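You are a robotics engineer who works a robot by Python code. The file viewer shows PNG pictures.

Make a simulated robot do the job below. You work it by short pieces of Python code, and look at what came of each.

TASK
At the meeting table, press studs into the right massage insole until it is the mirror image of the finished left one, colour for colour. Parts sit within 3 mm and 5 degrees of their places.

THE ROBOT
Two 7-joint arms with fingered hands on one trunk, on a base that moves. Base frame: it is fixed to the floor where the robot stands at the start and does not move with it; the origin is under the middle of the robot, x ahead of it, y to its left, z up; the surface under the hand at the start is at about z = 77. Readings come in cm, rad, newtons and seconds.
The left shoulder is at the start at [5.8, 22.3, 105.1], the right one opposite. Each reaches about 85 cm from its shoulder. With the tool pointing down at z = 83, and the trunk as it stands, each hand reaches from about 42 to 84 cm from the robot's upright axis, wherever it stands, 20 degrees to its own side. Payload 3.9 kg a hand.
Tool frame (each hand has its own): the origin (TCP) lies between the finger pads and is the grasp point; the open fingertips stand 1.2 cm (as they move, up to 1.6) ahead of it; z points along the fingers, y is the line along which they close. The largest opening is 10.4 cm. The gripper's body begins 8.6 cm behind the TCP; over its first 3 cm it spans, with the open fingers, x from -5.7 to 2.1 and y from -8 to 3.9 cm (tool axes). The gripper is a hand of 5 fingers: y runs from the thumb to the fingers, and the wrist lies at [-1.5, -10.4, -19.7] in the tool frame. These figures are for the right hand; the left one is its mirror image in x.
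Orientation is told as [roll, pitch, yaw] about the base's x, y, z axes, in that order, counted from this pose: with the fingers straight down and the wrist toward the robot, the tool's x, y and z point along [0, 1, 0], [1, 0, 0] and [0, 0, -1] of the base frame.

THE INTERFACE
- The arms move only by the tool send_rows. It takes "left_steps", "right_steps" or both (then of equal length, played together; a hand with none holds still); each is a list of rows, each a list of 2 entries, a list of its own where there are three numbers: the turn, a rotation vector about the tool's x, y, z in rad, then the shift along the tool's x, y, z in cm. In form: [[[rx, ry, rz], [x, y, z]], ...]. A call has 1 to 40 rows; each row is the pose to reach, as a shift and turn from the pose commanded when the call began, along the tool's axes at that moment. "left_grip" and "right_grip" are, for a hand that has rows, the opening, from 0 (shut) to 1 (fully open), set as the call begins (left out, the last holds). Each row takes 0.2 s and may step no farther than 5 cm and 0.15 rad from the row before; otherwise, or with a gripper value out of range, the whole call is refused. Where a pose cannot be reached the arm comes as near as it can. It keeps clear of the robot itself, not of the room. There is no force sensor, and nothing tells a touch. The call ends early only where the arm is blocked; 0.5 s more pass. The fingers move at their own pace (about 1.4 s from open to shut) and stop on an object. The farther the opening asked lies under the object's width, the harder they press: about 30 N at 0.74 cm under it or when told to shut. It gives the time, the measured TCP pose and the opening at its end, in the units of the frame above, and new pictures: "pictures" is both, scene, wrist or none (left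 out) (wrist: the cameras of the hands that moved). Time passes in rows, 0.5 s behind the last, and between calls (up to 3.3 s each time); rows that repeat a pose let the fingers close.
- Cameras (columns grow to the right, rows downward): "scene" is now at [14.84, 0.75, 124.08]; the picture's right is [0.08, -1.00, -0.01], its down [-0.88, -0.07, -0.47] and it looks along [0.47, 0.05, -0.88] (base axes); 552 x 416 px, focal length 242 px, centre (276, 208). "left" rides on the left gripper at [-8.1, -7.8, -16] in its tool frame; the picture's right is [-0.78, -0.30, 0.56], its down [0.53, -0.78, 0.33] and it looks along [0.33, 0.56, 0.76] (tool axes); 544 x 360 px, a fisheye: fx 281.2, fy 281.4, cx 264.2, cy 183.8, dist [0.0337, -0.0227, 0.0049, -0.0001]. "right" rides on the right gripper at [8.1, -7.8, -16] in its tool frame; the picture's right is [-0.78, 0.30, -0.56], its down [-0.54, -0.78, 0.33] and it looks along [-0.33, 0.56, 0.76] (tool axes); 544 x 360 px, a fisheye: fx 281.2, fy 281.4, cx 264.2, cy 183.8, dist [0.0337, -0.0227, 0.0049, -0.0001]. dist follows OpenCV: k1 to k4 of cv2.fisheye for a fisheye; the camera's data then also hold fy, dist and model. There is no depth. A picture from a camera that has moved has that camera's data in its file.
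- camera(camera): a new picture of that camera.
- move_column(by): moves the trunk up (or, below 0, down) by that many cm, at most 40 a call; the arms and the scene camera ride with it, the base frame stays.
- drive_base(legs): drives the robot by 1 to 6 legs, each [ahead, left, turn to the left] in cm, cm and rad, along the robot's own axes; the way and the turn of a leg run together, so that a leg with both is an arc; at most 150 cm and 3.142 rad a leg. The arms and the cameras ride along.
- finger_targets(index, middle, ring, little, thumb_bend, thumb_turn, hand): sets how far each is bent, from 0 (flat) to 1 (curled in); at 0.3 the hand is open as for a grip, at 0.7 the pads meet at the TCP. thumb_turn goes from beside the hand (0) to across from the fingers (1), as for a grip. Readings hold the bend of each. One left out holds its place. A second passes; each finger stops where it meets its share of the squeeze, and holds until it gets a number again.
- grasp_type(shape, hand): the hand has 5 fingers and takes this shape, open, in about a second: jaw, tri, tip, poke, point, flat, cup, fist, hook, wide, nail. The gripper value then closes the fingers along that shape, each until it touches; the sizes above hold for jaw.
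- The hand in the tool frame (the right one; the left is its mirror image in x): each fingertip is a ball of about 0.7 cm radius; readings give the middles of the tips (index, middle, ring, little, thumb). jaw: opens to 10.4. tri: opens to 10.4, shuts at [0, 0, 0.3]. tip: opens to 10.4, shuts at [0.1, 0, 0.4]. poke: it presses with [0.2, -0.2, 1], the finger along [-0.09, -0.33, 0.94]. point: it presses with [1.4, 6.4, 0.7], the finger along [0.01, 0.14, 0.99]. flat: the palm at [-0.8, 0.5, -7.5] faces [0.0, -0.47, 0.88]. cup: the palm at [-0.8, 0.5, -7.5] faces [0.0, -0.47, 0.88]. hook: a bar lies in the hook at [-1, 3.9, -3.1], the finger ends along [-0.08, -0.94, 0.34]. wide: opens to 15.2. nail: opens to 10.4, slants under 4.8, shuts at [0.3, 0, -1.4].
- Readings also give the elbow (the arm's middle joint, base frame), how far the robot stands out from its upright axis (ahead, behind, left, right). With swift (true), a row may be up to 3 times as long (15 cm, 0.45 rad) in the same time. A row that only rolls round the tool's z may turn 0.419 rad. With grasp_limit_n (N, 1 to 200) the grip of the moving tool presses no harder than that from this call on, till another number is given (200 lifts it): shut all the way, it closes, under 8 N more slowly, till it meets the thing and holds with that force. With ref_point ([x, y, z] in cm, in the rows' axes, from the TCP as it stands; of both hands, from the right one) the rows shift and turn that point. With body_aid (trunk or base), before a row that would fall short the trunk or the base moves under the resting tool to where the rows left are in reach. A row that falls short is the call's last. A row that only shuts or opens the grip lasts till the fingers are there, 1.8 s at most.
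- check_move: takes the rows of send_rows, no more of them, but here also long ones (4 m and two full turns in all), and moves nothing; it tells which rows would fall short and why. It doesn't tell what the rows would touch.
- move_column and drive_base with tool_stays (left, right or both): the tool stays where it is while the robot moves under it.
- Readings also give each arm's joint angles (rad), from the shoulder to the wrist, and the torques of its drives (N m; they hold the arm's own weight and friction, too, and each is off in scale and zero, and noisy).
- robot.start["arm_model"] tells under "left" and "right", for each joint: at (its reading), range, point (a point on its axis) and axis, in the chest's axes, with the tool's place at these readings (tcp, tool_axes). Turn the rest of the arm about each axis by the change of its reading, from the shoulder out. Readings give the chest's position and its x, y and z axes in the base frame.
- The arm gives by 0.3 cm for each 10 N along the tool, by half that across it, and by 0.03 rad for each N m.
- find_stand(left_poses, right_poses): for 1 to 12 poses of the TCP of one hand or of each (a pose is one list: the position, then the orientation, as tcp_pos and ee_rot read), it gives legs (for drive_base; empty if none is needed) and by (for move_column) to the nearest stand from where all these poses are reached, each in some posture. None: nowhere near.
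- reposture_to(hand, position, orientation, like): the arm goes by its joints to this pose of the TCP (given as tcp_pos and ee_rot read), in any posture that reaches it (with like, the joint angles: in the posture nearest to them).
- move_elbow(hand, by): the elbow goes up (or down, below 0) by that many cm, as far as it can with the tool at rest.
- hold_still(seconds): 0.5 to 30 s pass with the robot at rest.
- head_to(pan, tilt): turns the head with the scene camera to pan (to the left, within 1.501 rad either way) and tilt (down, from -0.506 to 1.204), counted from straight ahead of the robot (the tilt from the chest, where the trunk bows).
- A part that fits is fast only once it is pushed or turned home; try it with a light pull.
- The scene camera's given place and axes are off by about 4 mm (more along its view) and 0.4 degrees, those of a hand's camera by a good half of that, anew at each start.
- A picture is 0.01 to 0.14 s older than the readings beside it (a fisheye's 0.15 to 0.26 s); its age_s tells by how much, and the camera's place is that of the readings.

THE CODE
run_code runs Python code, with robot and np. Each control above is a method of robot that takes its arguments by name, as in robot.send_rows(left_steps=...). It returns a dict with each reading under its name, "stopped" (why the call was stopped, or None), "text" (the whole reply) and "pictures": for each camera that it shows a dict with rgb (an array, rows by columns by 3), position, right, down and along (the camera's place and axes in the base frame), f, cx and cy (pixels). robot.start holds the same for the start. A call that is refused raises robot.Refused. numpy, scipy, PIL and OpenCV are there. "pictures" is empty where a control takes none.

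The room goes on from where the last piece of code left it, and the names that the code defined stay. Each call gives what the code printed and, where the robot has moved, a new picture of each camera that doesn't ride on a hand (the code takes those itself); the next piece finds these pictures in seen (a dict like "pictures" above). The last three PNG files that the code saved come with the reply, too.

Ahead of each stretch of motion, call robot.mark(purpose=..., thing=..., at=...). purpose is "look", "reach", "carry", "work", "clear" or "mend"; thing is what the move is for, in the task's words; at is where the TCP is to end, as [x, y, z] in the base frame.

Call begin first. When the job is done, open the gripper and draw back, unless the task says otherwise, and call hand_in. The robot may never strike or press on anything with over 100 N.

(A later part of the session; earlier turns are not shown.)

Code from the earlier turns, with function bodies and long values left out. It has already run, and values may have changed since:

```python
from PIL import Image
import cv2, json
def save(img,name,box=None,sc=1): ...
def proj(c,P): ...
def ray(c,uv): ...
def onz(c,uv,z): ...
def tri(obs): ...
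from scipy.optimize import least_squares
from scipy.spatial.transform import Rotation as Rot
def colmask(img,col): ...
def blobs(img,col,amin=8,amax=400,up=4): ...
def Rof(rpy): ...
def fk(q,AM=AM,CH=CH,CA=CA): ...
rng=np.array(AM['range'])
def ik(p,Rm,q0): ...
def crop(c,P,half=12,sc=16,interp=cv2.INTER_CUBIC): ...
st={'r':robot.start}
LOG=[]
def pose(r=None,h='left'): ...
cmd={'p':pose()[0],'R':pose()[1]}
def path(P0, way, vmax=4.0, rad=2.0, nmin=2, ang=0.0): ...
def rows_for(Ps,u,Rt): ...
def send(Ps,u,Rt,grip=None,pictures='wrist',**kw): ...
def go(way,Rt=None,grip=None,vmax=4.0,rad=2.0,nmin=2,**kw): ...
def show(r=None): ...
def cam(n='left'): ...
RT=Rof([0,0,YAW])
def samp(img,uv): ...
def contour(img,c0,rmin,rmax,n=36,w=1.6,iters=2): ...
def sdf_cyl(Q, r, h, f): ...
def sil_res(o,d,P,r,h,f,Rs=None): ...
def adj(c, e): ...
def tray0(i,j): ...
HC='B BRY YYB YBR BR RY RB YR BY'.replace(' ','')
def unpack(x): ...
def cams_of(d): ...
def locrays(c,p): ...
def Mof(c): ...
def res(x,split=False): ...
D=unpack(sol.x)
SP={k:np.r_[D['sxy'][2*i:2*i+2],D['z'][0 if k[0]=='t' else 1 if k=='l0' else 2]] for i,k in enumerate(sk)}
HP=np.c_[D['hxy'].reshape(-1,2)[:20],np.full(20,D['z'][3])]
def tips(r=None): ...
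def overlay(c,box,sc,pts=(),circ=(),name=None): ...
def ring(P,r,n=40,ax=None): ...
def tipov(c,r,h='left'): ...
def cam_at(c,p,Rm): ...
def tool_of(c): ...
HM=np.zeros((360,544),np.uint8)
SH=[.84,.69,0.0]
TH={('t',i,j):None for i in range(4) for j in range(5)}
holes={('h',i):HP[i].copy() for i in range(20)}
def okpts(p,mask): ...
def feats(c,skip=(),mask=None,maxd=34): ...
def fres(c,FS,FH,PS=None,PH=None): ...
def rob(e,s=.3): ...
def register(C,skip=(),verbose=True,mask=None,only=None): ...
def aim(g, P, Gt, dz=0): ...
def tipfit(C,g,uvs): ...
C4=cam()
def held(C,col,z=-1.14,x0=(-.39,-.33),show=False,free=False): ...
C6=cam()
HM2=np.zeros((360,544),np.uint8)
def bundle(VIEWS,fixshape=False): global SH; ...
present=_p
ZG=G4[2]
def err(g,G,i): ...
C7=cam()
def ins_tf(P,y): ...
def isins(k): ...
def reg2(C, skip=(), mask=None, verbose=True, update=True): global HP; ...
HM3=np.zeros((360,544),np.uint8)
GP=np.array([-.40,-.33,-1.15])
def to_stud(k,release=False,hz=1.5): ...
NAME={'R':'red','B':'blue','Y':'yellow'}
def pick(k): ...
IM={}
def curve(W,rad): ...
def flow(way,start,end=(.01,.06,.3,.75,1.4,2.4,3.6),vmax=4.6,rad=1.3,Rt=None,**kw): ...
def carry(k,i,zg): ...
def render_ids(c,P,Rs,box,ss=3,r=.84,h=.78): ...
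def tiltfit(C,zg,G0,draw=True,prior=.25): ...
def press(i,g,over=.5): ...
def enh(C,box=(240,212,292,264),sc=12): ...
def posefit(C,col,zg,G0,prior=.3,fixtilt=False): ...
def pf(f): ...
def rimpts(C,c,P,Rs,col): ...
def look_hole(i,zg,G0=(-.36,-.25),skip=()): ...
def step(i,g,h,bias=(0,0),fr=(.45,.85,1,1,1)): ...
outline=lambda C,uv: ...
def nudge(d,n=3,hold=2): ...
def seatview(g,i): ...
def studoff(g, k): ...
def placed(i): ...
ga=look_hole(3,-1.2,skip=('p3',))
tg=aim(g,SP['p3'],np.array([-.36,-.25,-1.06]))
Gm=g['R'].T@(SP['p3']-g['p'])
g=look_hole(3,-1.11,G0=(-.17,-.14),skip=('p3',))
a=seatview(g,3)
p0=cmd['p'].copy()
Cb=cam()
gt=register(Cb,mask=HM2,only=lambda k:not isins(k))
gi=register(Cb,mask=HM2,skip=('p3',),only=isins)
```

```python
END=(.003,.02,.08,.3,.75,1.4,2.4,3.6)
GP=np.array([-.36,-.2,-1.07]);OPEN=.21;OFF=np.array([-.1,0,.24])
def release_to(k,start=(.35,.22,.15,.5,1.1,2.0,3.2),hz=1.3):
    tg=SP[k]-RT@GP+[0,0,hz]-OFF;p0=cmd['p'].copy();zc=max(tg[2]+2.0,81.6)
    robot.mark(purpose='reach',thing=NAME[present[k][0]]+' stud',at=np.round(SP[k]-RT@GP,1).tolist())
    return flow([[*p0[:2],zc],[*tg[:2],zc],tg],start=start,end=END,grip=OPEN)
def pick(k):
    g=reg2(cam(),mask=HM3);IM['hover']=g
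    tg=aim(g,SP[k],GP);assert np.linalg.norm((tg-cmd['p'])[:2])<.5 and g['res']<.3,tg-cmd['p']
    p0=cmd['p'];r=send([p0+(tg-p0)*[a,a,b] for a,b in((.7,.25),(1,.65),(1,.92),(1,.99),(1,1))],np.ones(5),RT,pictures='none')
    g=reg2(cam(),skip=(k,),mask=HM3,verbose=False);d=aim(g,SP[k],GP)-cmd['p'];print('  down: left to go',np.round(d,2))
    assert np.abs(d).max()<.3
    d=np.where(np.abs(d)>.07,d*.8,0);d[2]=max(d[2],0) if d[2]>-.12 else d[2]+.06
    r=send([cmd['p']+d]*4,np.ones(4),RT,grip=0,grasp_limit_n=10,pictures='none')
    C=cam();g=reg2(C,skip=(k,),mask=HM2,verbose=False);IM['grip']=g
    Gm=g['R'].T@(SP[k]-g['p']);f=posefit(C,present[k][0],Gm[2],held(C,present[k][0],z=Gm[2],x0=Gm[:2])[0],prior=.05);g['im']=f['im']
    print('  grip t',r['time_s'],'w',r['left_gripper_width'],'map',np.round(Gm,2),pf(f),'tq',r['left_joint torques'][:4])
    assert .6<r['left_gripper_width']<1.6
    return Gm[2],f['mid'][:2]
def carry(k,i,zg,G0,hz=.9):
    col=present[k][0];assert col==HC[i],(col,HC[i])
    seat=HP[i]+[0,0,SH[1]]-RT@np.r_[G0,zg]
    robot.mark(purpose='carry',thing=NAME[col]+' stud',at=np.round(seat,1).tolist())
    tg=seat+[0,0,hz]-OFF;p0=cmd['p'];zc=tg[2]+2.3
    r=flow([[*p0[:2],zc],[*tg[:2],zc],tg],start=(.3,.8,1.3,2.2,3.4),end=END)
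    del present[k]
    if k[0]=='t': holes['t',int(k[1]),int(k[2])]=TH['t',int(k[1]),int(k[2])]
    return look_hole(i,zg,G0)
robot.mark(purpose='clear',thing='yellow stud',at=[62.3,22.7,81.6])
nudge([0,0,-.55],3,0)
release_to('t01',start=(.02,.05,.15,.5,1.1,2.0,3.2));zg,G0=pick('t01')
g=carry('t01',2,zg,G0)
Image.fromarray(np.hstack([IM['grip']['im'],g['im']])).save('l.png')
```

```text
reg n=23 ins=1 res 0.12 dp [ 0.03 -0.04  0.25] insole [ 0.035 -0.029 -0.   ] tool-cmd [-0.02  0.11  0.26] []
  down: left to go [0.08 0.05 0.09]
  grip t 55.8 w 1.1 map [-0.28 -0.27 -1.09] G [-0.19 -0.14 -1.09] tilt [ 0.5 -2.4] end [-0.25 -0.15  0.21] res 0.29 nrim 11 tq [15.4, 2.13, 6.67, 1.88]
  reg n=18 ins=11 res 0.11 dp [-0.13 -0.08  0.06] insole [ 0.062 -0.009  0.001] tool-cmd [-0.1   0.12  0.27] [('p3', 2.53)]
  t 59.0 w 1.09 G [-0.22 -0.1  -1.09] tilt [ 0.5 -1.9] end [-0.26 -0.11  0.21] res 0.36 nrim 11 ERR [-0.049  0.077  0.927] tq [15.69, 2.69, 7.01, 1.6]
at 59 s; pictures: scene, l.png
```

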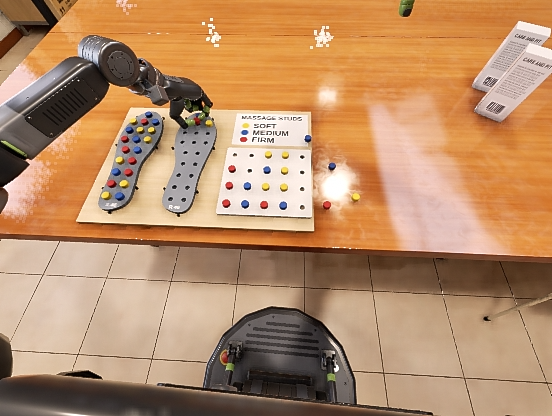

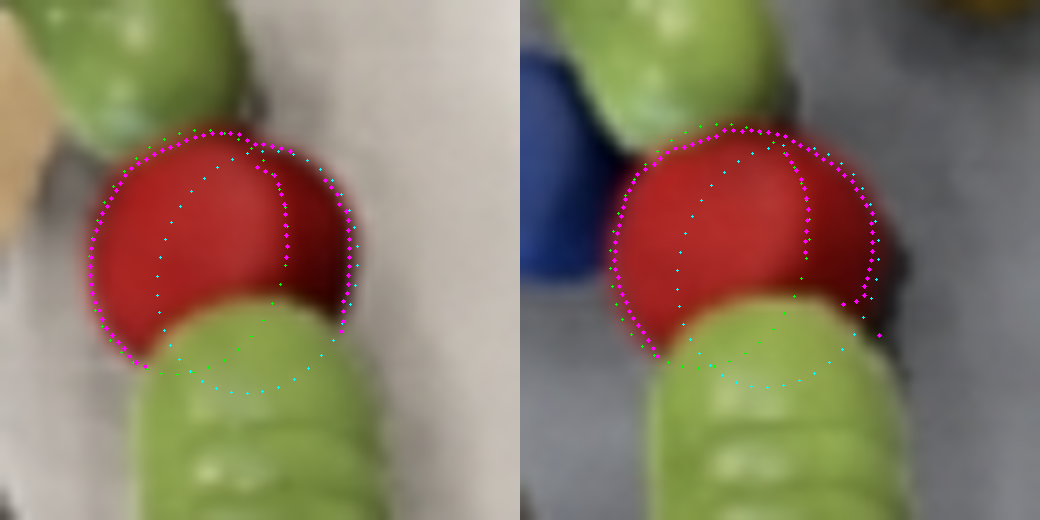

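```python
def outline(C,uv,gam=1.6):
    img=(C['rgb'].astype(float)/255)**gam*255;raw=C['rgb'].astype(float)
    a=np.radians(np.arange(-250,50,4.));d=np.c_[np.cos(a),np.sin(a)];pts=[];rr=np.arange(8,20,.1)
    for ai,di in zip(np.degrees(a),d):
        q=uv+di*rr[:,None];pr=samp(raw,q);cc=pr/np.maximum(pr.sum(1,keepdims=True),1)
        ref=cc[10:30].mean(0);far=np.linalg.norm(cc-ref,axis=1);top=far[40:90].max()
        i0=np.argmax(far>.5*top);pg=samp(img,q);ok=i0>=20
        for it in range(3):
            lo,hi=max(i0-20,0),min(i0+20,len(rr)-1);dd=pg[hi]-pg[lo]
            if np.linalg.norm(pr[hi]-pr[lo])<25: ok=False;break
            al=np.clip((pg[lo:hi+1]-pg[lo])@dd/(dd@dd),0,1);re=rr[lo]+(1-al).sum()*.1-.05;i0=int(round((re-8)*10))
        if not ok: continue
        o=pr[hi]
        if (ai<-200 or ai>5) and o[1]>o[0]*1.02 and o[1]>o[2]*1.2: continue
        pts.append(uv+di*re)
    return np.array(pts)
ims=[]
for C,col,z,G0 in ((IM['grip']['C'],'R',-1.09,(-.22,-.14)),(g['C'],'R',-1.09,(-.22,-.1)),(Cb,'Y',-1.11,(-.18,-.13)),(C4,'B',ZG,(-.4,-.35)),(C6,'B',ZG,(-.4,-.35)),(C7,'B',ZG,(-.4,-.35))):
    f=posefit(C,col,z,G0,prior=.05);print(pf(f));ims.append(f['im'])
Image.fromarray(np.vstack([np.hstack(ims[:3]),np.hstack(ims[3:6])])).save('l.png')
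ov=[(ring(SP[k],.84),(0,255,0)) for k in('p0','p3')]+[(ring(SP[k]-[0,0,.776],.84),(0,255,255)) for k in('p0','p3')]
overlay(g['c'],(210,170,330,290),8,ov,name='a.png')
```

```text
G [-0.19 -0.14 -1.09] tilt [-1.7 -3. ] end [-0.26 -0.1   0.21] res 0.28 nrim 11
G [-0.22 -0.11 -1.09] tilt [-0.9 -3. ] end [-0.29 -0.09  0.21] res 0.16 nrim 11
G [-0.18 -0.19 -1.11] tilt [-3.  -0.8] end [-0.2  -0.13  0.19] res 0.18 nrim 9
G [-0.43 -0.36 -1.17] tilt [-3.5 -1.9] end [-0.47 -0.28  0.13] res 0.22 nrim 11
G [-0.38 -0.35 -1.17] tilt [-1.4 -0.1] end [-0.39 -0.32  0.13] res 0.14 nrim 12
G [-0.38 -0.36 -1.17] tilt [-1.2 -0.2] end [-0.39 -0.34  0.13] res 0.23 nrim 12
at 59 s; pictures: l.png, a.png
```

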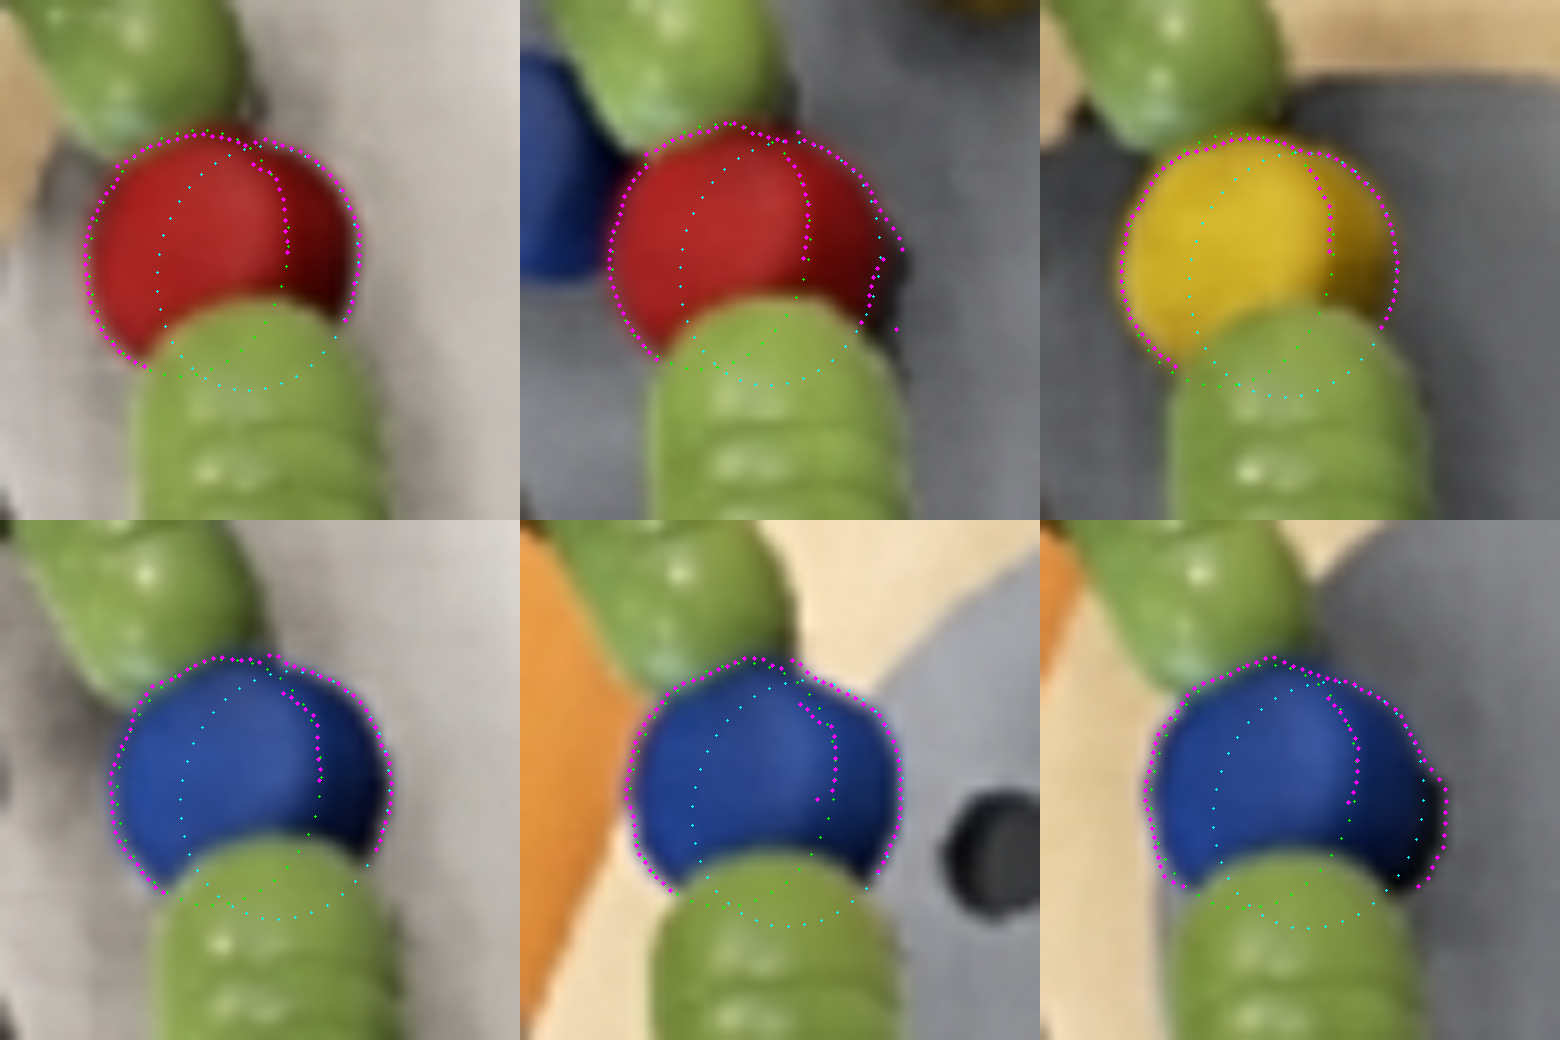

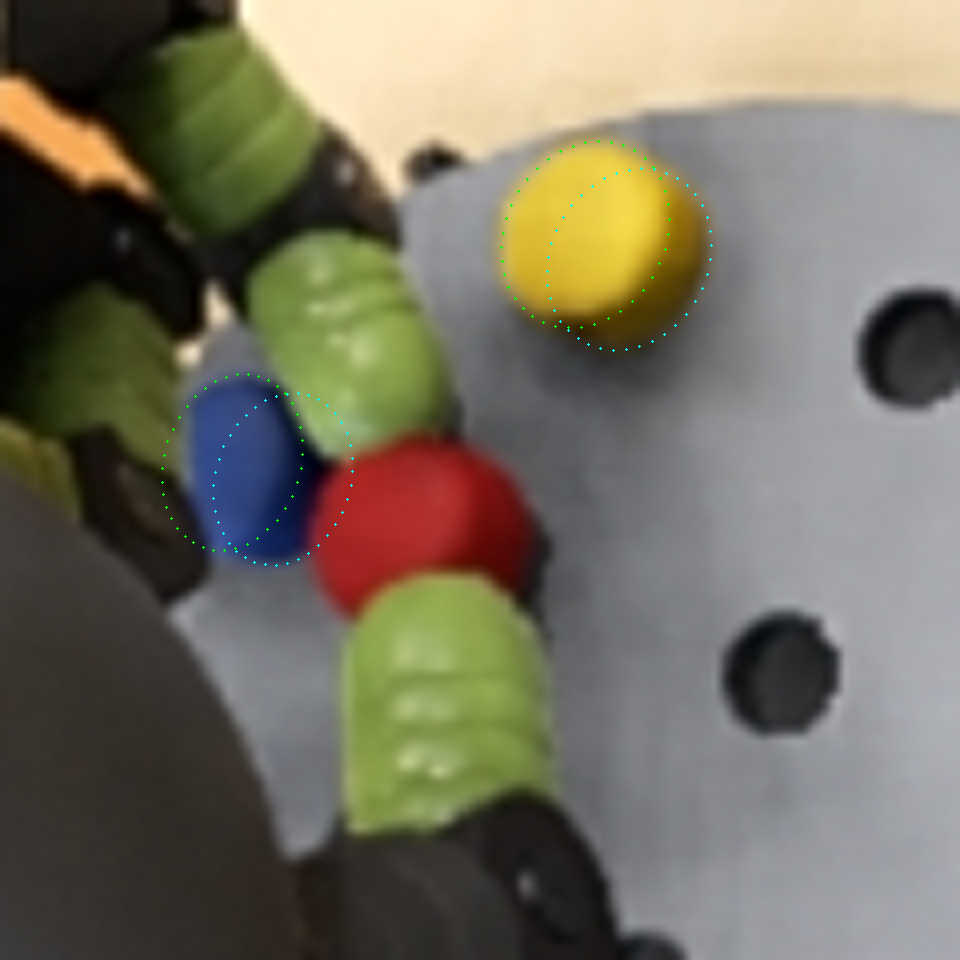

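```python
RIM={'Y':.835,'B':.80,'R':.785}
def outline_any(C,uv,rp,gam=1.6):
    img=(C['rgb'].astype(float)/255)**gam*255;raw=C['rgb'].astype(float)
    a=np.radians(np.arange(0,360,9.));d=np.c_[np.cos(a),np.sin(a)];pts=[];r0=rp*.55;rr=np.arange(r0,rp*1.3+2.5,.1)
    for di in d:
        q=uv+di*rr[:,None];pr=samp(raw,q);cc=pr/np.maximum(pr.sum(1,keepdims=True),1)
        far=np.linalg.norm(cc-cc[:12].mean(0),axis=1);i0=np.argmax(far>.5*far.max());pg=samp(img,q);ok=i0>=12
        for it in range(3):
            lo,hi=max(i0-20,0),min(i0+20,len(rr)-1);dd=pg[hi]-pg[lo]
            if np.linalg.norm(pr[hi]-pr[lo])<25: ok=False;break
            al=np.clip((pg[lo:hi+1]-pg[lo])@dd/(dd@dd),0,1);re=rr[lo]+(1-al).sum()*.1-.05;i0=int(round((re-r0)*10))
        if ok: pts.append(uv+di*re)
    return np.array(pts).reshape(-1,2)
_feats=feats
def feats(c,skip=(),mask=None,maxd=34):
    mask=HM if mask is None else mask
    FS,FH=_feats(c,tuple(skip)+tuple(k for k in present if k[0]=='p'),mask,maxd)
    for k,(col,P) in present.items():
        if k[0]!='p' or k in skip: continue
        uv=proj(c,P-[0,0,.39])[0];rp=.87*c['f']/np.linalg.norm(P-c['position'])
        if okpts(proj(c,ring(P-[0,0,.39],.9,12)),mask).mean()<.7: continue
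        p=outline_any(c,uv,rp)
        if len(p): p=p[okpts(p,mask)]
        if len(p)>20: FS.append((k,p))
    return FS,FH
def press(i,g,over=.6):
    seat=cmd['p']-g['e']+[-.015,0,0];p0=cmd['p'].copy();h=p0[2]-seat[2];zg=g['G'][2]
    robot.mark(purpose='work',thing=NAME[HC[i]]+' stud',at=np.round(seat,1).tolist())
    zs=[.45+(h-.45)*.4,.35,.05,-.35,-over,-over]
    r=send([np.r_[seat[:2],seat[2]+z] for z in zs],np.ones(len(zs)),cmd['R'],pictures='none')
    g2=look_hole(i,zg,g['G'][:2],skip=(('h',i),));e=g2['e'];g2['sv']=seatview(g2,i)
    v=g2['c']['position']-HP[i];ea=e-v*e[2]/v[2];zs_=(g2['R'].T@(HP[i]+[0,0,SH[1]]-g2['p']))[2]
    g2['ok']=np.linalg.norm(ea)<.14 and zs_>-1.3
    print('  PRESS hole',i,'off seat',np.round(ea[:2],2),'seat z in tool %.2f'%zs_,'deflection %.2f'%(g2['p'][2]-cmd['p'][2]-OFF[2]),'OK' if g2['ok'] else 'MISSED')
    return g2
def align(i,g,tol=.045):
    for n in range(3):
        if np.linalg.norm(g['e'][:2])<tol and g['e'][2]<1.1: break
        assert np.linalg.norm(g['e'][:2])<.5 and np.abs(g['f']['tl']).max()<7
        step(i,g,min(g['e'][2],max(.66,g['e'][2]-.2)),fr=(.7,1,1,1));g=look_hole(i,g['G'][2],g['G'][:2])
    return g
g=look_hole(2,-1.09,(-.22,-.1));g=align(2,g);g2=press(2,g)
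Image.fromarray(g2['sv']).save('l.png')
```

```text
reg n=18 ins=11 res 0.11 dp [-0.12 -0.07  0.07] insole [ 0.006  0.003 -0.   ] tool-cmd [-0.1   0.12  0.27] []
  t 59.0 w 1.09 G [-0.25 -0.12 -1.09] tilt [-1.8 -1.3] end [-0.27 -0.08  0.21] res 0.20 nrim 11 ERR [-0.07   0.064  0.927] tq [15.69, 2.69, 7.01, 1.6]
  reg n=18 ins=11 res 0.11 dp [-0.09 -0.01  0.14] insole [-0.007 -0.001  0.001] tool-cmd [-0.14  0.01  0.27] []
  t 59.9 w 1.09 G [-0.25 -0.14 -1.09] tilt [-2.1 -1.3] end [-0.28 -0.09  0.21] res 0.21 nrim 11 ERR [-0.05  -0.111  0.727] tq [16.05, 2.81, 6.96, 1.98]
  reg n=18 ins=11 res 0.12 dp [-0.07 -0.11  0.14] insole [-0.    -0.001  0.   ] tool-cmd [-0.13 -0.01  0.22] []
  t 60.8 w 1.09 G [-0.25 -0.16 -1.09] tilt [-1.  -2.5] end [-0.31 -0.13  0.21] res 0.29 nrim 11 ERR [-0.013 -0.019  0.611] tq [16.49, 2.93, 6.67, 2.05]
  reg n=17 ins=11 res 0.13 dp [ 0.02 -0.17 -0.06] insole [-0.081  0.016 -0.002] tool-cmd [-0.1   0.01  0.72] []
  t 62.1 w 1.17 G [-0.26 -0.17 -1.09] tilt [-2.  -1.6] end [-0.3  -0.12  0.21] res 0.18 nrim 11 ERR [ 0.086  0.028 -0.105] tq [12.09, 2.95, 4.43, 1.15]
  PRESS hole 2 off seat [0.01 0.02] seat z in tool -1.20 deflection 0.48 OK
at 62 s; pictures: scene, l.png
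```

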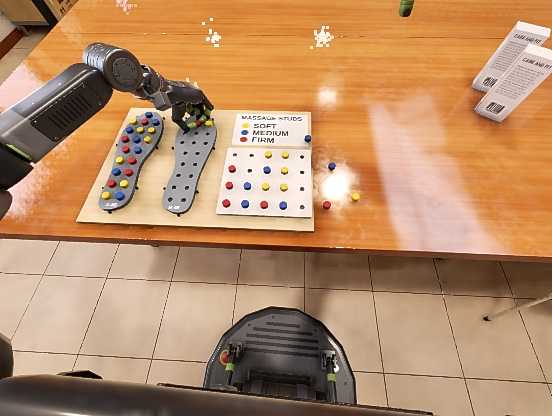

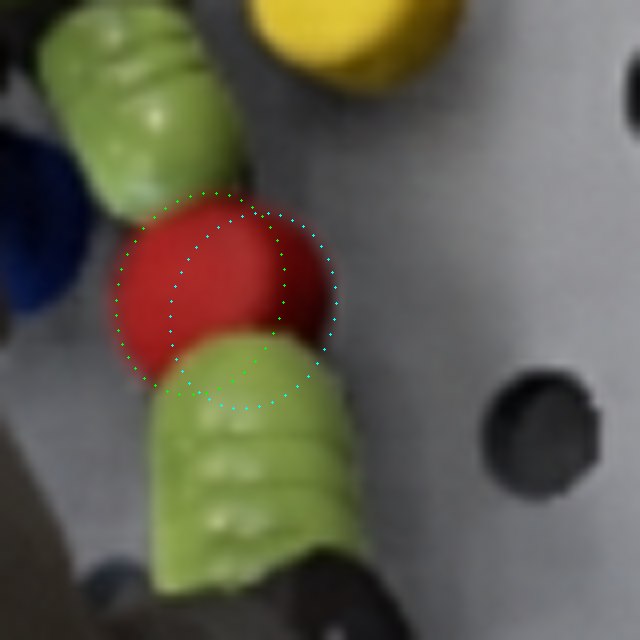

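```python
GP=np.array([-.32,-.14,-1.05]);OFF=np.array([-.11,0,.24])
def press(i,g,over=.7):
    seat=cmd['p']-g['e']+[.025,0,0];p0=cmd['p'].copy();h=p0[2]-seat[2];zg=g['G'][2]
    robot.mark(purpose='work',thing=NAME[HC[i]]+' stud',at=np.round(seat,1).tolist())
    zs=[.45+(h-.45)*.4,.33,0,-.42,-over,-over]
    r=send([np.r_[seat[:2],seat[2]+z] for z in zs],np.ones(len(zs)),cmd['R'],pictures='none')
    g2=look_hole(i,zg,g['G'][:2],skip=(('h',i),));e=g2['e'];g2['sv']=seatview(g2,i)
    v=g2['c']['position']-HP[i];ea=e-v*e[2]/v[2];zs_=(g2['R'].T@(HP[i]+[0,0,SH[1]]-g2['p']))[2]
    g2['ok']=np.linalg.norm(ea)<.13 and zs_>-1.27
    print('  PRESS hole',i,'off seat',np.round(ea[:2],2),'seat z in tool %.2f'%zs_,'deflection %.2f'%(g2['p'][2]-cmd['p'][2]-OFF[2]),'OK' if g2['ok'] else 'MISSED')
    return g2
def align(i,g,tol=.05):
    for n in range(4):
        if n==0: g['e']=g['e']-[0,.8*(g['p'][1]-cmd['p'][1]),0]   # the sideways overshoot dies away by itself
        if n>0 and np.linalg.norm(g['e'][:2])<tol: break
        assert np.linalg.norm(g['e'][:2])<.5 and np.abs(g['f']['tl']).max()<7
        step(i,g,min(g['e'][2],max(.7,g['e'][2]-.3)),fr=(.7,1,1,1));g=look_hole(i,g['G'][2],g['G'][:2])
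    return g
REL=(.4,.25,.15,.5,1.1,2.0,3.2)
def cycle(k,i):
    print('==',k,'->',i,HC[i])
    release_to(k,start=REL);zg,G0=pick(k);g=carry(k,i,zg,G0,hz=1.0);g=align(i,g);g2=press(i,g)
    SHEET.append(np.hstack([cv2.resize(IM['grip']['im'],(400,400)),cv2.resize(g['im'],(400,400)),cv2.resize(g2['sv'],(400,400))]))
    Image.fromarray(np.vstack(SHEET[-3:])).save('l.png')
    assert g2['ok'];placed(i);return g2
placed(2);SHEET=[]
g2=cycle('t12',1)
```

```text
== t12 -> 1 B
  reg n=16 ins=0 res 0.13 dp [-0.1  -0.07  0.03] insole [0. 0. 0.] tool-cmd [-0.08 -0.03  0.2 ] []
  down: left to go [ 0.04 -0.07 -0.13]
  grip t 69.4 w 1.09 map [-0.34 -0.05 -1.02] G [-0.34 -0.16 -1.02] tilt [-1.9 -0.4] end [-0.35 -0.12  0.28] res 0.21 nrim 11 tq [14.52, 1.42, 6.59, 2.01]
  reg n=19 ins=13 res 0.12 dp [-0.15 -0.04  0.01] insole [-0.023  0.031 -0.009] tool-cmd [-0.05  0.11  0.26] []
  t 73.0 w 1.08 G [-0.37 -0.18 -1.02] tilt [-3.8  2. ] end [-0.32 -0.1   0.28] res 0.25 nrim 11 ERR [0.043 0.157 1.022] tq [15.91, 2.9, 6.73, 1.72]
  reg n=19 ins=13 res 0.12 dp [-0.19  0.03  0.01] insole [ 0.017  0.003 -0.002] tool-cmd [-0.09  0.07  0.24] []
  t 74.0 w 1.08 G [-0.37 -0.22 -1.02] tilt [-4.6  1.6] end [-0.33 -0.11  0.28] res 0.33 nrim 11 ERR [-0.088  0.069  0.696] tq [15.78, 3.35, 6.59, 2.0]
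  reg n=19 ins=13 res 0.12 dp [-0.19  0.01 -0.05] insole [ 0.007  0.001 -0.001] tool-cmd [-0.18  0.1   0.17] []
  t 74.9 w 1.13 G [-0.39 -0.21 -1.02] tilt [-2.4  1. ] end [-0.37 -0.16  0.28] res 0.30 nrim 11 ERR [-0.124  0.027  0.632] tq [16.24, 3.48, 6.83, 1.91]
  reg n=19 ins=13 res 0.11 dp [-0.13 -0.07  0.03] insole [-0.001  0.003 -0.   ] tool-cmd [-0.13  0.09  0.18] []
  t 75.8 w 1.13 G [-0.39 -0.21 -1.02] tilt [-3.1  1.2] end [-0.37 -0.14  0.28] res 0.39 nrim 11 ERR [ 0.061 -0.022  0.635] tq [16.18, 3.19, 6.98, 1.91]
  reg n=19 ins=13 res 0.12 dp [-0.1  -0.12 -0.02] insole [-0.003  0.007  0.   ] tool-cmd [-0.14  0.03  0.22] []
  t 76.7 w 1.13 G [-0.39 -0.21 -1.02] tilt [-3.2  1.1] end [-0.37 -0.13  0.28] res 0.39 nrim 11 ERR [-0.008 -0.073  0.679] tq [16.37, 3.5, 6.98, 1.62]
  reg n=19 ins=13 res 0.11 dp [-0.09 -0.04 -0.03] insole [ 0.004 -0.005 -0.   ] tool-cmd [-0.03 -0.01  1.29] []
  t 78.0 w 1.18 G [-0.38 -0.25 -1.02] tilt [-4.1  1.4] end [-0.35 -0.16  0.28] res 0.32 nrim 10 ERR [0.086 0.016 0.366] tq [7.56, 2.65, 1.21, 0.72]
  PRESS hole 1 off seat [0.34 0.05] seat z in tool -0.66 deflection 1.05 MISSED
Traceback (most recent call last):
  File "code48", line 28, in <module>
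    g2=cycle('t12',1)
  File "code48", line 26, in cycle
    assert g2['ok'];placed(i);return g2
           ~~^^^^^^
AssertionError
at 78 s; pictures: scene, l.png
```

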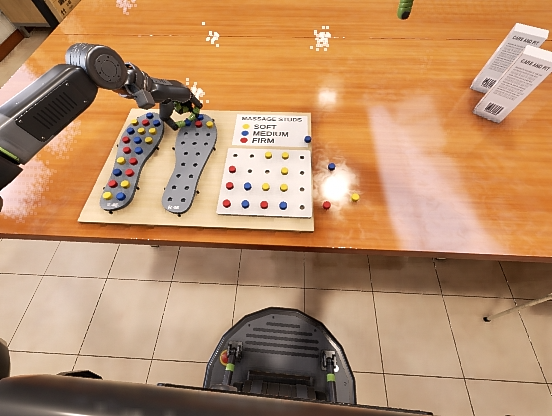

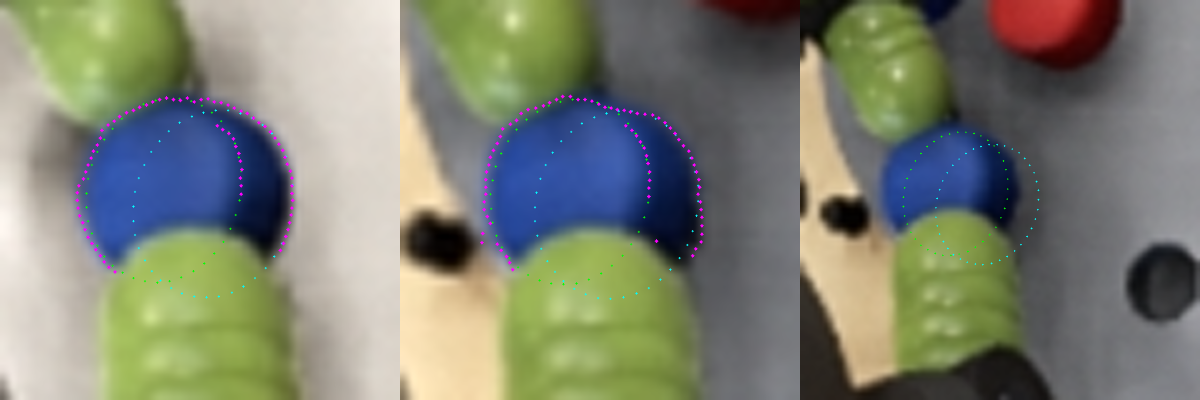

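```python
ov=[(ring(SP[k],.84),(0,255,0)) for k in('p0','p2','p3')]
g=IM['over'];overlay(g['c'],(210,160,330,310),7,ov,name='l.png');save(cam('scene')['rgb'],'a.png',(150,90,230,140),16)
def clear(i,yaw,done):
    u=np.array([np.cos(yaw),np.sin(yaw)]);ci=ct=9
    for j in done:
        d=HP[j,:2]-HP[i,:2]
        for s,L,w in ((1,3.7,.72),(-1,4.1,.9)):
            t=np.clip(d@u*s,1.3,L);c=np.linalg.norm(d-u*s*t)-.84-w
            if s>0: ci=min(ci,c)
            else: ct=min(ct,c)
    return ci,ct
order=[1,5,4,6,8,7,9,10,11,12,13,14,15,16,17,18,19];done=[0,2,3]
q0=np.array(st['r']['left_joint angles'])
for i in order:
    ys=np.arange(-1.6,1.01,.1);ok=[round(y,1) for y in ys if min(clear(i,y,done))>.25]
    out=[]
    for y in ok[::2] if len(ok)>6 else ok:
        q,e=ik(HP[i]+[0,0,2],Rof([0,0,y]),q0);out.append((float(y),round(float(min(clear(i,y,done))),2),round(float(np.min(np.minimum(q-rng[:,0],rng[:,1]-q))),2)))
    print(i,HC[i],out);done.append(i)
```

```text
1 B [(-0.2, 0.42, 0.93), (0.0, 1.02, 0.86), (0.2, 1.2, 0.77), (0.4, 0.94, 0.67), (0.6, 0.67, 0.57), (0.8, 0.31, 0.49)]
5 Y [(-1.6, 1.08, 0.53), (-1.5, 1.27, 0.58), (-1.4, 0.96, 0.64), (-1.3, 0.63, 0.69), (-1.2, 0.28, 0.74)]
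4 Y [(0.8, 0.3, 0.45)]
6 B [(-0.7, 0.42, 0.92)]
8 B [(-1.6, 1.19, 0.57), (-1.5, 1.37, 0.62), (-1.4, 1.06, 0.68), (-1.3, 0.72, 0.73), (-1.2, 0.36, 0.78)]
7 Y [(0.7, 0.34, 0.46), (0.8, 0.31, 0.42)]
9 R [(-0.7, 0.43, 0.78), (-0.6, 0.28, 0.74)]
10 B [(-1.6, 1.46, 0.6), (-1.4, 1.23, 0.7), (-1.2, 0.59, 0.8), (1.0, 0.31, 0.32)]
11 R []
12 R [(-1.6, 1.66, 0.64), (-1.4, 1.27, 0.73), (-1.2, 0.59, 0.77), (0.8, 0.62, 0.34), (1.0, 1.06, 0.29)]
13 Y [(-0.7, 0.43, 0.52), (-0.6, 0.5, 0.49)]
14 R [(-1.6, 1.83, 0.67), (-1.4, 1.2, 0.73), (-1.2, 0.47, 0.64), (0.7, 0.69, 0.28), (0.9, 1.12, 0.28)]
15 B [(-0.7, 0.43, 0.4)]
16 Y [(-1.6, 1.73, 0.68), (-1.4, 1.11, 0.6), (-1.2, 0.37, 0.52), (0.7, 0.61, 0.17), (0.9, 1.03, 0.22)]
17 R [(-0.7, 0.38, 0.29)]
18 B [(-1.6, 1.55, 0.56), (-1.4, 1.05, 0.49), (-1.2, 0.34, 0.41), (0.8, 0.62, 0.09), (1.0, 1.01, 0.14)]
19 Y [(-0.7, 0.43, 0.18)]
at 78 s; pictures: l.png, a.png
```

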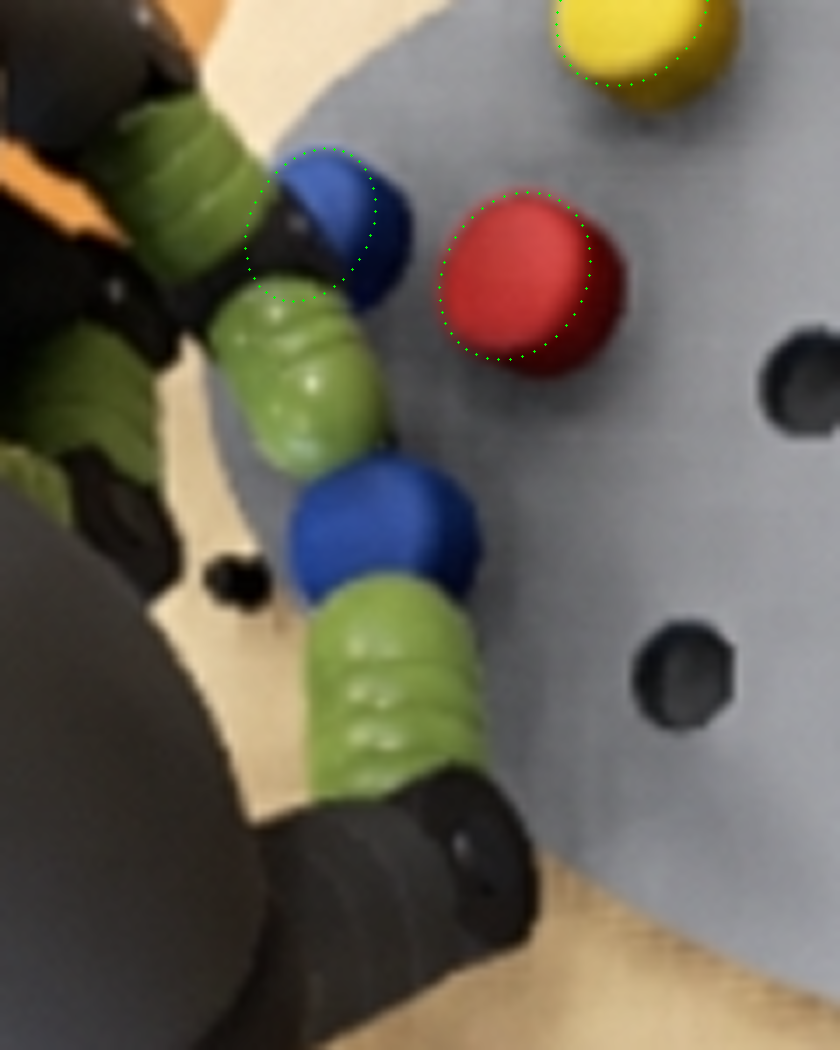

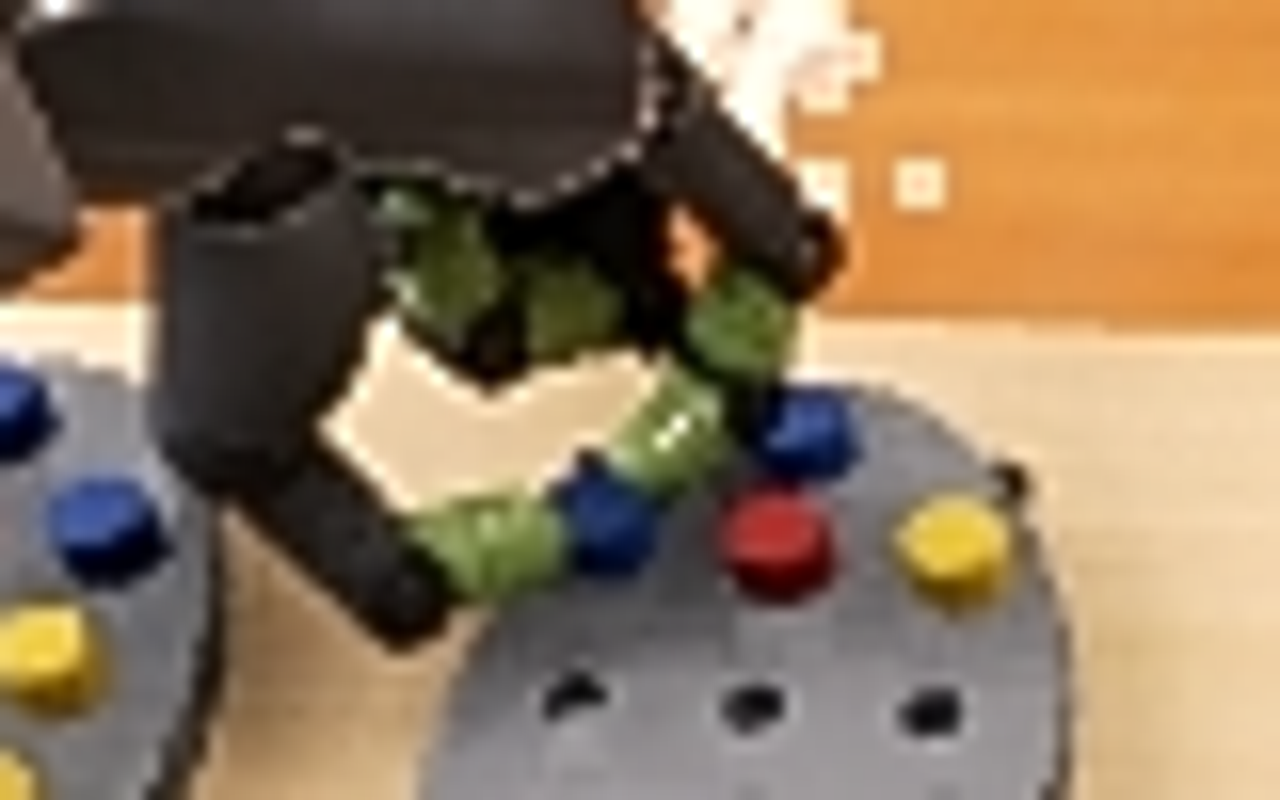

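```python
Sp=cam('scene');sc=adj(Sp,D['eS'])
# register the scene camera on the visible holes and studs
known=[(HP[4],(576,697)),(HP[5],(752,706)),(HP[6],(931,714)),(SP['p3']-[0,0,.39],(953,552)),(SP['p2']-[0,0,.39],(777,545))]
off=np.mean([np.array([150+u/16,90+v/16])-proj(sc,P)[0] for P,(u,v) in known],0);print('scene offset',off)
def tl(P): return np.round(g['R'].T@(P-g['p']),2)
def plane(c,uv,x):
    o=g['R'].T@(c['position']-g['p']);d=g['R'].T@ray(c,uv)[0];return np.round(o+d*(x-o[0])/d[0],2)
for nm,w,s in (('stud',(385,545),(603,522)),('index tip',(325,410),(650,462)),('index joint',(255,255),(737,385)),('thumb tip',(392,655),(520,540)),('thumb joint',(425,860),(405,595))):
    w=np.array([210+w[0]/7,160+w[1]/7]);s=np.array([150+s[0]/16,90+s[1]/16])-off
    Q,e=tri([(g['c'],w),(sc,s)]);print(nm,'tri',tl(Q),'wrist',plane(g['c'],w,-.37),'scene',plane(sc,s,-.37))
print('p0 top',tl(SP['p0']),'insole',tl(HP[1]))
for p,r in LOG[-6:]: print(r['left_fingertips'][0],r['left_fingertips'][4],r['left_bend'],r['left_joint torques'],r['left_ee_rot'])
```

```text
scene offset [-0.19591181 -0.71842814]
stud tri [-0.31 -0.12 -0.49] wrist [-0.37 -0.18 -0.6 ] scene [-0.37 -0.14 -0.55]
index tip tri [-0.63  0.95 -1.3 ] wrist [-0.37  1.28 -0.88] scene [-0.37  1.   -1.01]
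index joint tri [-0.52  2.84 -1.48] wrist [-0.37  3.04 -1.26] scene [-0.37  2.88 -1.33]
thumb tip tri [-0.37 -1.48 -1.15] wrist [-0.37 -1.45 -1.17] scene [-0.37 -1.52 -1.14]
thumb joint tri [-0.04 -3.4  -1.18] wrist [-0.37 -3.5  -1.78] scene [-0.37 -3.58 -1.46]
p0 top [-0.73  3.45 -0.59] insole [-0.45 -0.3   0.12]
[-0.32, 1.14, -1.32] [-0.3, -1.52, -1.52] [0.74, 1.0, 1.0, 1.0, 0.5, 1.0] [15.91, 2.9, 6.73, 1.72, 0.18, 0.74, -0.03] [0.003, 0.004, -0.683]
[-0.32, 1.14, -1.32] [-0.3, -1.52, -1.52] [0.74, 1.0, 1.0, 1.0, 0.5, 1.0] [15.78, 3.35, 6.59, 2.0, 0.27, 0.71, -0.05] [0.003, 0.004, -0.683]
[-0.42, 1.14, -1.27] [-0.33, -1.42, -1.55] [0.74, 1.0, 1.0, 1.0, 0.5, 1.0] [16.24, 3.48, 6.83, 1.91, 0.26, 0.67, -0.04] [0.003, 0.004, -0.683]
[-0.42, 1.14, -1.27] [-0.33, -1.42, -1.55] [0.74, 1.0, 1.0, 1.0, 0.5, 1.0] [16.18, 3.19, 6.98, 1.91, 0.23, 0.7, -0.06] [0.003, 0.004, -0.683]
[-0.42, 1.14, -1.27] [-0.33, -1.42, -1.55] [0.74, 1.0, 1.0, 1.0, 0.5, 1.0] [16.37, 3.5, 6.98, 1.62, 0.27, 0.67, -0.1] [0.003, 0.004, -0.683]
[-0.37, 1.23, -1.42] [-0.32, -1.54, -1.57] [0.74, 1.0, 1.0, 1.0, 0.5, 1.0] [7.56, 2.65, 1.21, 0.72, -0.19, -0.6, -0.22] [0.006, -0.019, -0.682]
at 78 s; pictures: none, as the robot has not moved
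```

```python
def wrench(r0,r1):
    q=np.array(r1['left_joint angles']);CH=np.array(r1['chest position']);CA=np.array(r1['chest axes']).T
    p,Rm,_=fk(q,CH=CH,CA=CA);J=np.zeros((6,7))
    for j in range(7):
        d=np.zeros(7);d[j]=1e-4;p2,R2,_=fk(q+d,CH=CH,CA=CA);J[:3,j]=(p2-p)/1e-4/100;J[3:,j]=Rot.from_matrix(R2@np.linalg.inv(Rm)).as_rotvec()/1e-4
    dt=np.array(r1['left_joint torques'])-np.array(r0['left_joint torques']);w=1/np.array([.5,.5,.3,.3,.07,.07,.05])
    def f(x):
        F=x[:3];c=Rm@np.array([-.33,x[3],-.4])/100;return np.r_[(dt+J.T@np.r_[F,np.cross(c,F)])*w,F[:2]/4]
    s=least_squares(f,[0,0,10,0]);cov=np.linalg.inv(s.jac.T@s.jac)
    return 'F %s  y of load %.1f +- %.1f'%(np.round(s.x[:3],1),s.x[3],np.sqrt(cov[3,3]))
for n in range(1,len(LOG)):
    if LOG[n][1]['time_s'] in (15.7,27.9,34.0,46.3,62.1,78.0): print(LOG[n][1]['time_s'],wrench(LOG[n-1][1],LOG[n][1]))
```

```text
15.7 F [-0.6  0.8  3.3]  y of load 13.8 +- 9.6
27.9 F [1.5 1.3 9.8]  y of load 2.4 +- 2.5
34.0 F [2.1 0.7 5.5]  y of load -0.6 +- 3.1
46.3 F [-1.5 -0.4  8.3]  y of load -3.5 +- 2.6
62.1 F [ 1.8 -0.4  6.3]  y of load -4.2 +- 3.9
78.0 F [ 0.3  0.9 15.1]  y of load -1.6 +- 1.7
at 78 s; pictures: none, as the robot has not moved
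```

```python
def yaw_of(Rm): return np.arctan2(Rm[1,1],Rm[0,1])
def flow(way,start,end=END,vmax=4.6,rad=1.3,yaw=None,zturn=None,**kw):
    pts,s=curve([cmd['p']]+list(way),rad);y0=yaw_of(cmd['R']);dy=0 if yaw is None else yaw-y0
    zturn=max(p[2] for p in way)-1.3 if zturn is None else zturn
    for n in range(3,41):
        stp=np.array([min(start[i] if i<len(start) else vmax,end[n-1-i] if n-1-i<len(end) else vmax) for i in range(n)])
        if stp.sum()<s[-1]: continue
        lo,hi=.0,vmax
        for it in range(30):
            m=(lo+hi)/2
            if np.minimum(stp,m).sum()>s[-1]: hi=m
            else: lo=m
        stp=np.minimum(stp,hi);u=np.cumsum(stp)*s[-1]/stp.sum();Ps=np.stack([np.interp(u,s,pts[:,k]) for k in range(3)],1)
        up=np.r_[cmd['p'][2],Ps[:,2]]>zturn;w=(up[:-1]&up[1:]).astype(float);idx=np.nonzero(w)[0]
        if len(idx)>2: w[idx[0]]=w[idx[-1]]=.6
        if abs(dy)<1e-3: w=np.ones(n);break
        if w.sum()>0 and abs(dy)/w.sum()<.147: break
    return send(Ps,np.cumsum(w)/w.sum(),Rof([0,0,y0+dy]),pictures='none',**kw)
def viewdir(g,i):
    v=HP[i]-g['c']['position'];return np.r_[v[:2]/np.linalg.norm(v[:2]),0]
def press(i,g,over=.7,bias=.015):
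    seat=cmd['p']-g['e']+bias*viewdir(g,i);p0=cmd['p'].copy();h=p0[2]-seat[2];zg=g['G'][2]
    robot.mark(purpose='work',thing=NAME[HC[i]]+' stud',at=np.round(seat,1).tolist())
    zs=[.42+(h-.42)*.4,.3,-.02,-.42,-over,-over]
    r=send([np.r_[seat[:2],seat[2]+z] for z in zs],np.ones(len(zs)),cmd['R'],pictures='none')
    return verdict(i,g)
def verdict(i,g):
    g2=look_hole(i,g['G'][2],g['G'][:2],skip=(('h',i),));e=g2['e'];g2['sv']=seatview(g2,i)
    v=g2['c']['position']-HP[i];ea=e-v*e[2]/v[2];zs_=(g2['R'].T@(HP[i]+[0,0,SH[1]]-g2['p']))[2]
    g2['ok']=np.linalg.norm(ea)<.13 and zs_>-1.27
    print('  PRESS hole',i,'off seat',np.round(ea[:2],2),'seat z in tool %.2f'%zs_,'deflection %.2f'%(g2['p'][2]-cmd['p'][2]-OFF[2]),'OK' if g2['ok'] else 'MISSED')
    return g2
Gt=np.array([-.36,-.17,-1.04]);Rn=Rof([0,0,-.05]);tg=HP[1]+[0,0,SH[1]]-Rn@Gt-OFF+[0,0,1.7]
robot.mark(purpose='mend',thing='blue stud',at=np.round(tg-[0,0,1.7],1).tolist())
p0=cmd['p'].copy();top=tg+[0,0,.8]
Ps=[p0+[0,0,.6],p0+[0,0,1.5],p0+[0,0,2.3]]+[p0+[0,0,2.3]+(top-p0-[0,0,2.3])*a for a in(.3,.65,1)]+[tg+[0,0,z] for z in(.6,.25,.06,.01,0,0)]
send(Ps,[0,0,0,.15,.38,.61,.84,1,1,1,1,1],Rn,pictures='none')
g=look_hole(1,-1.04,Gt[:2])
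step(1,g,.68,fr=(.35,.75,.95,1,1));g=look_hole(1,-1.04,Gt[:2])
Image.fromarray(np.hstack([overlay(g['c'],(215,180,319,284),5),g['im']])).save('l.png')
```

```text
reg n=11 ins=10 res 0.12 dp [-0.13 -0.04  0.1 ] insole [ 0.019  0.002 -0.001] tool-cmd [-0.17  0.12  0.24] []
  t 80.8 w 1.18 G [-0.41 -0.21 -1.04] tilt [-3.5 -0.7] end [-0.42 -0.13  0.26] res 0.25 nrim 11 ERR [-0.108  0.071  1.697] tq [16.05, 2.43, 6.88, 1.26]
  reg n=9 ins=9 res 0.13 dp [ 0.04 -0.05  0.1 ] insole [-0.004  0.005 -0.001] tool-cmd [-0.19  0.06  0.23] []
  t 81.9 w 1.18 G [-0.41 -0.23 -1.04] tilt [-2.9 -1. ] end [-0.44 -0.16  0.26] res 0.31 nrim 11 ERR [-0.035 -0.062  0.668] tq [15.42, 3.04, 6.77, 1.67]
at 82 s; pictures: scene, l.png
```

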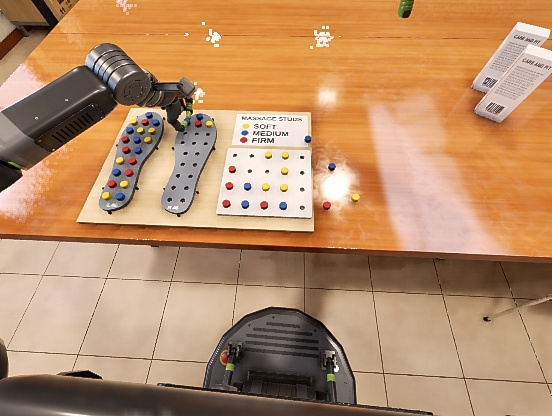

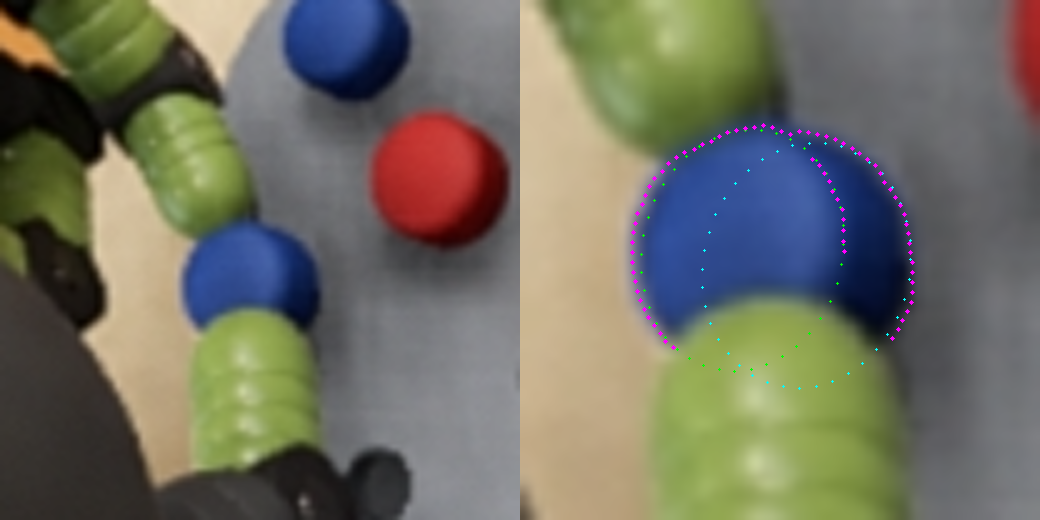

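```python
g2=press(1,g);Image.fromarray(g2['sv']).save('l.png')
```

```text
reg n=9 ins=9 res 0.12 dp [0.01 0.01 0.09] insole [-0.001 -0.001  0.001] tool-cmd [-0.22  0.08  0.8 ] []
  t 83.1 w 1.22 G [-0.34 -0.15 -1.04] tilt [-3.  -1.6] end [-0.37 -0.08  0.26] res 0.47 nrim 11 ERR [ 0.068  0.094 -0.127] tq [10.79, 1.47, 3.94, 0.88]
  PRESS hole 1 off seat [0.   0.03] seat z in tool -1.17 deflection 0.56 OK
at 83 s; pictures: scene, l.png
```

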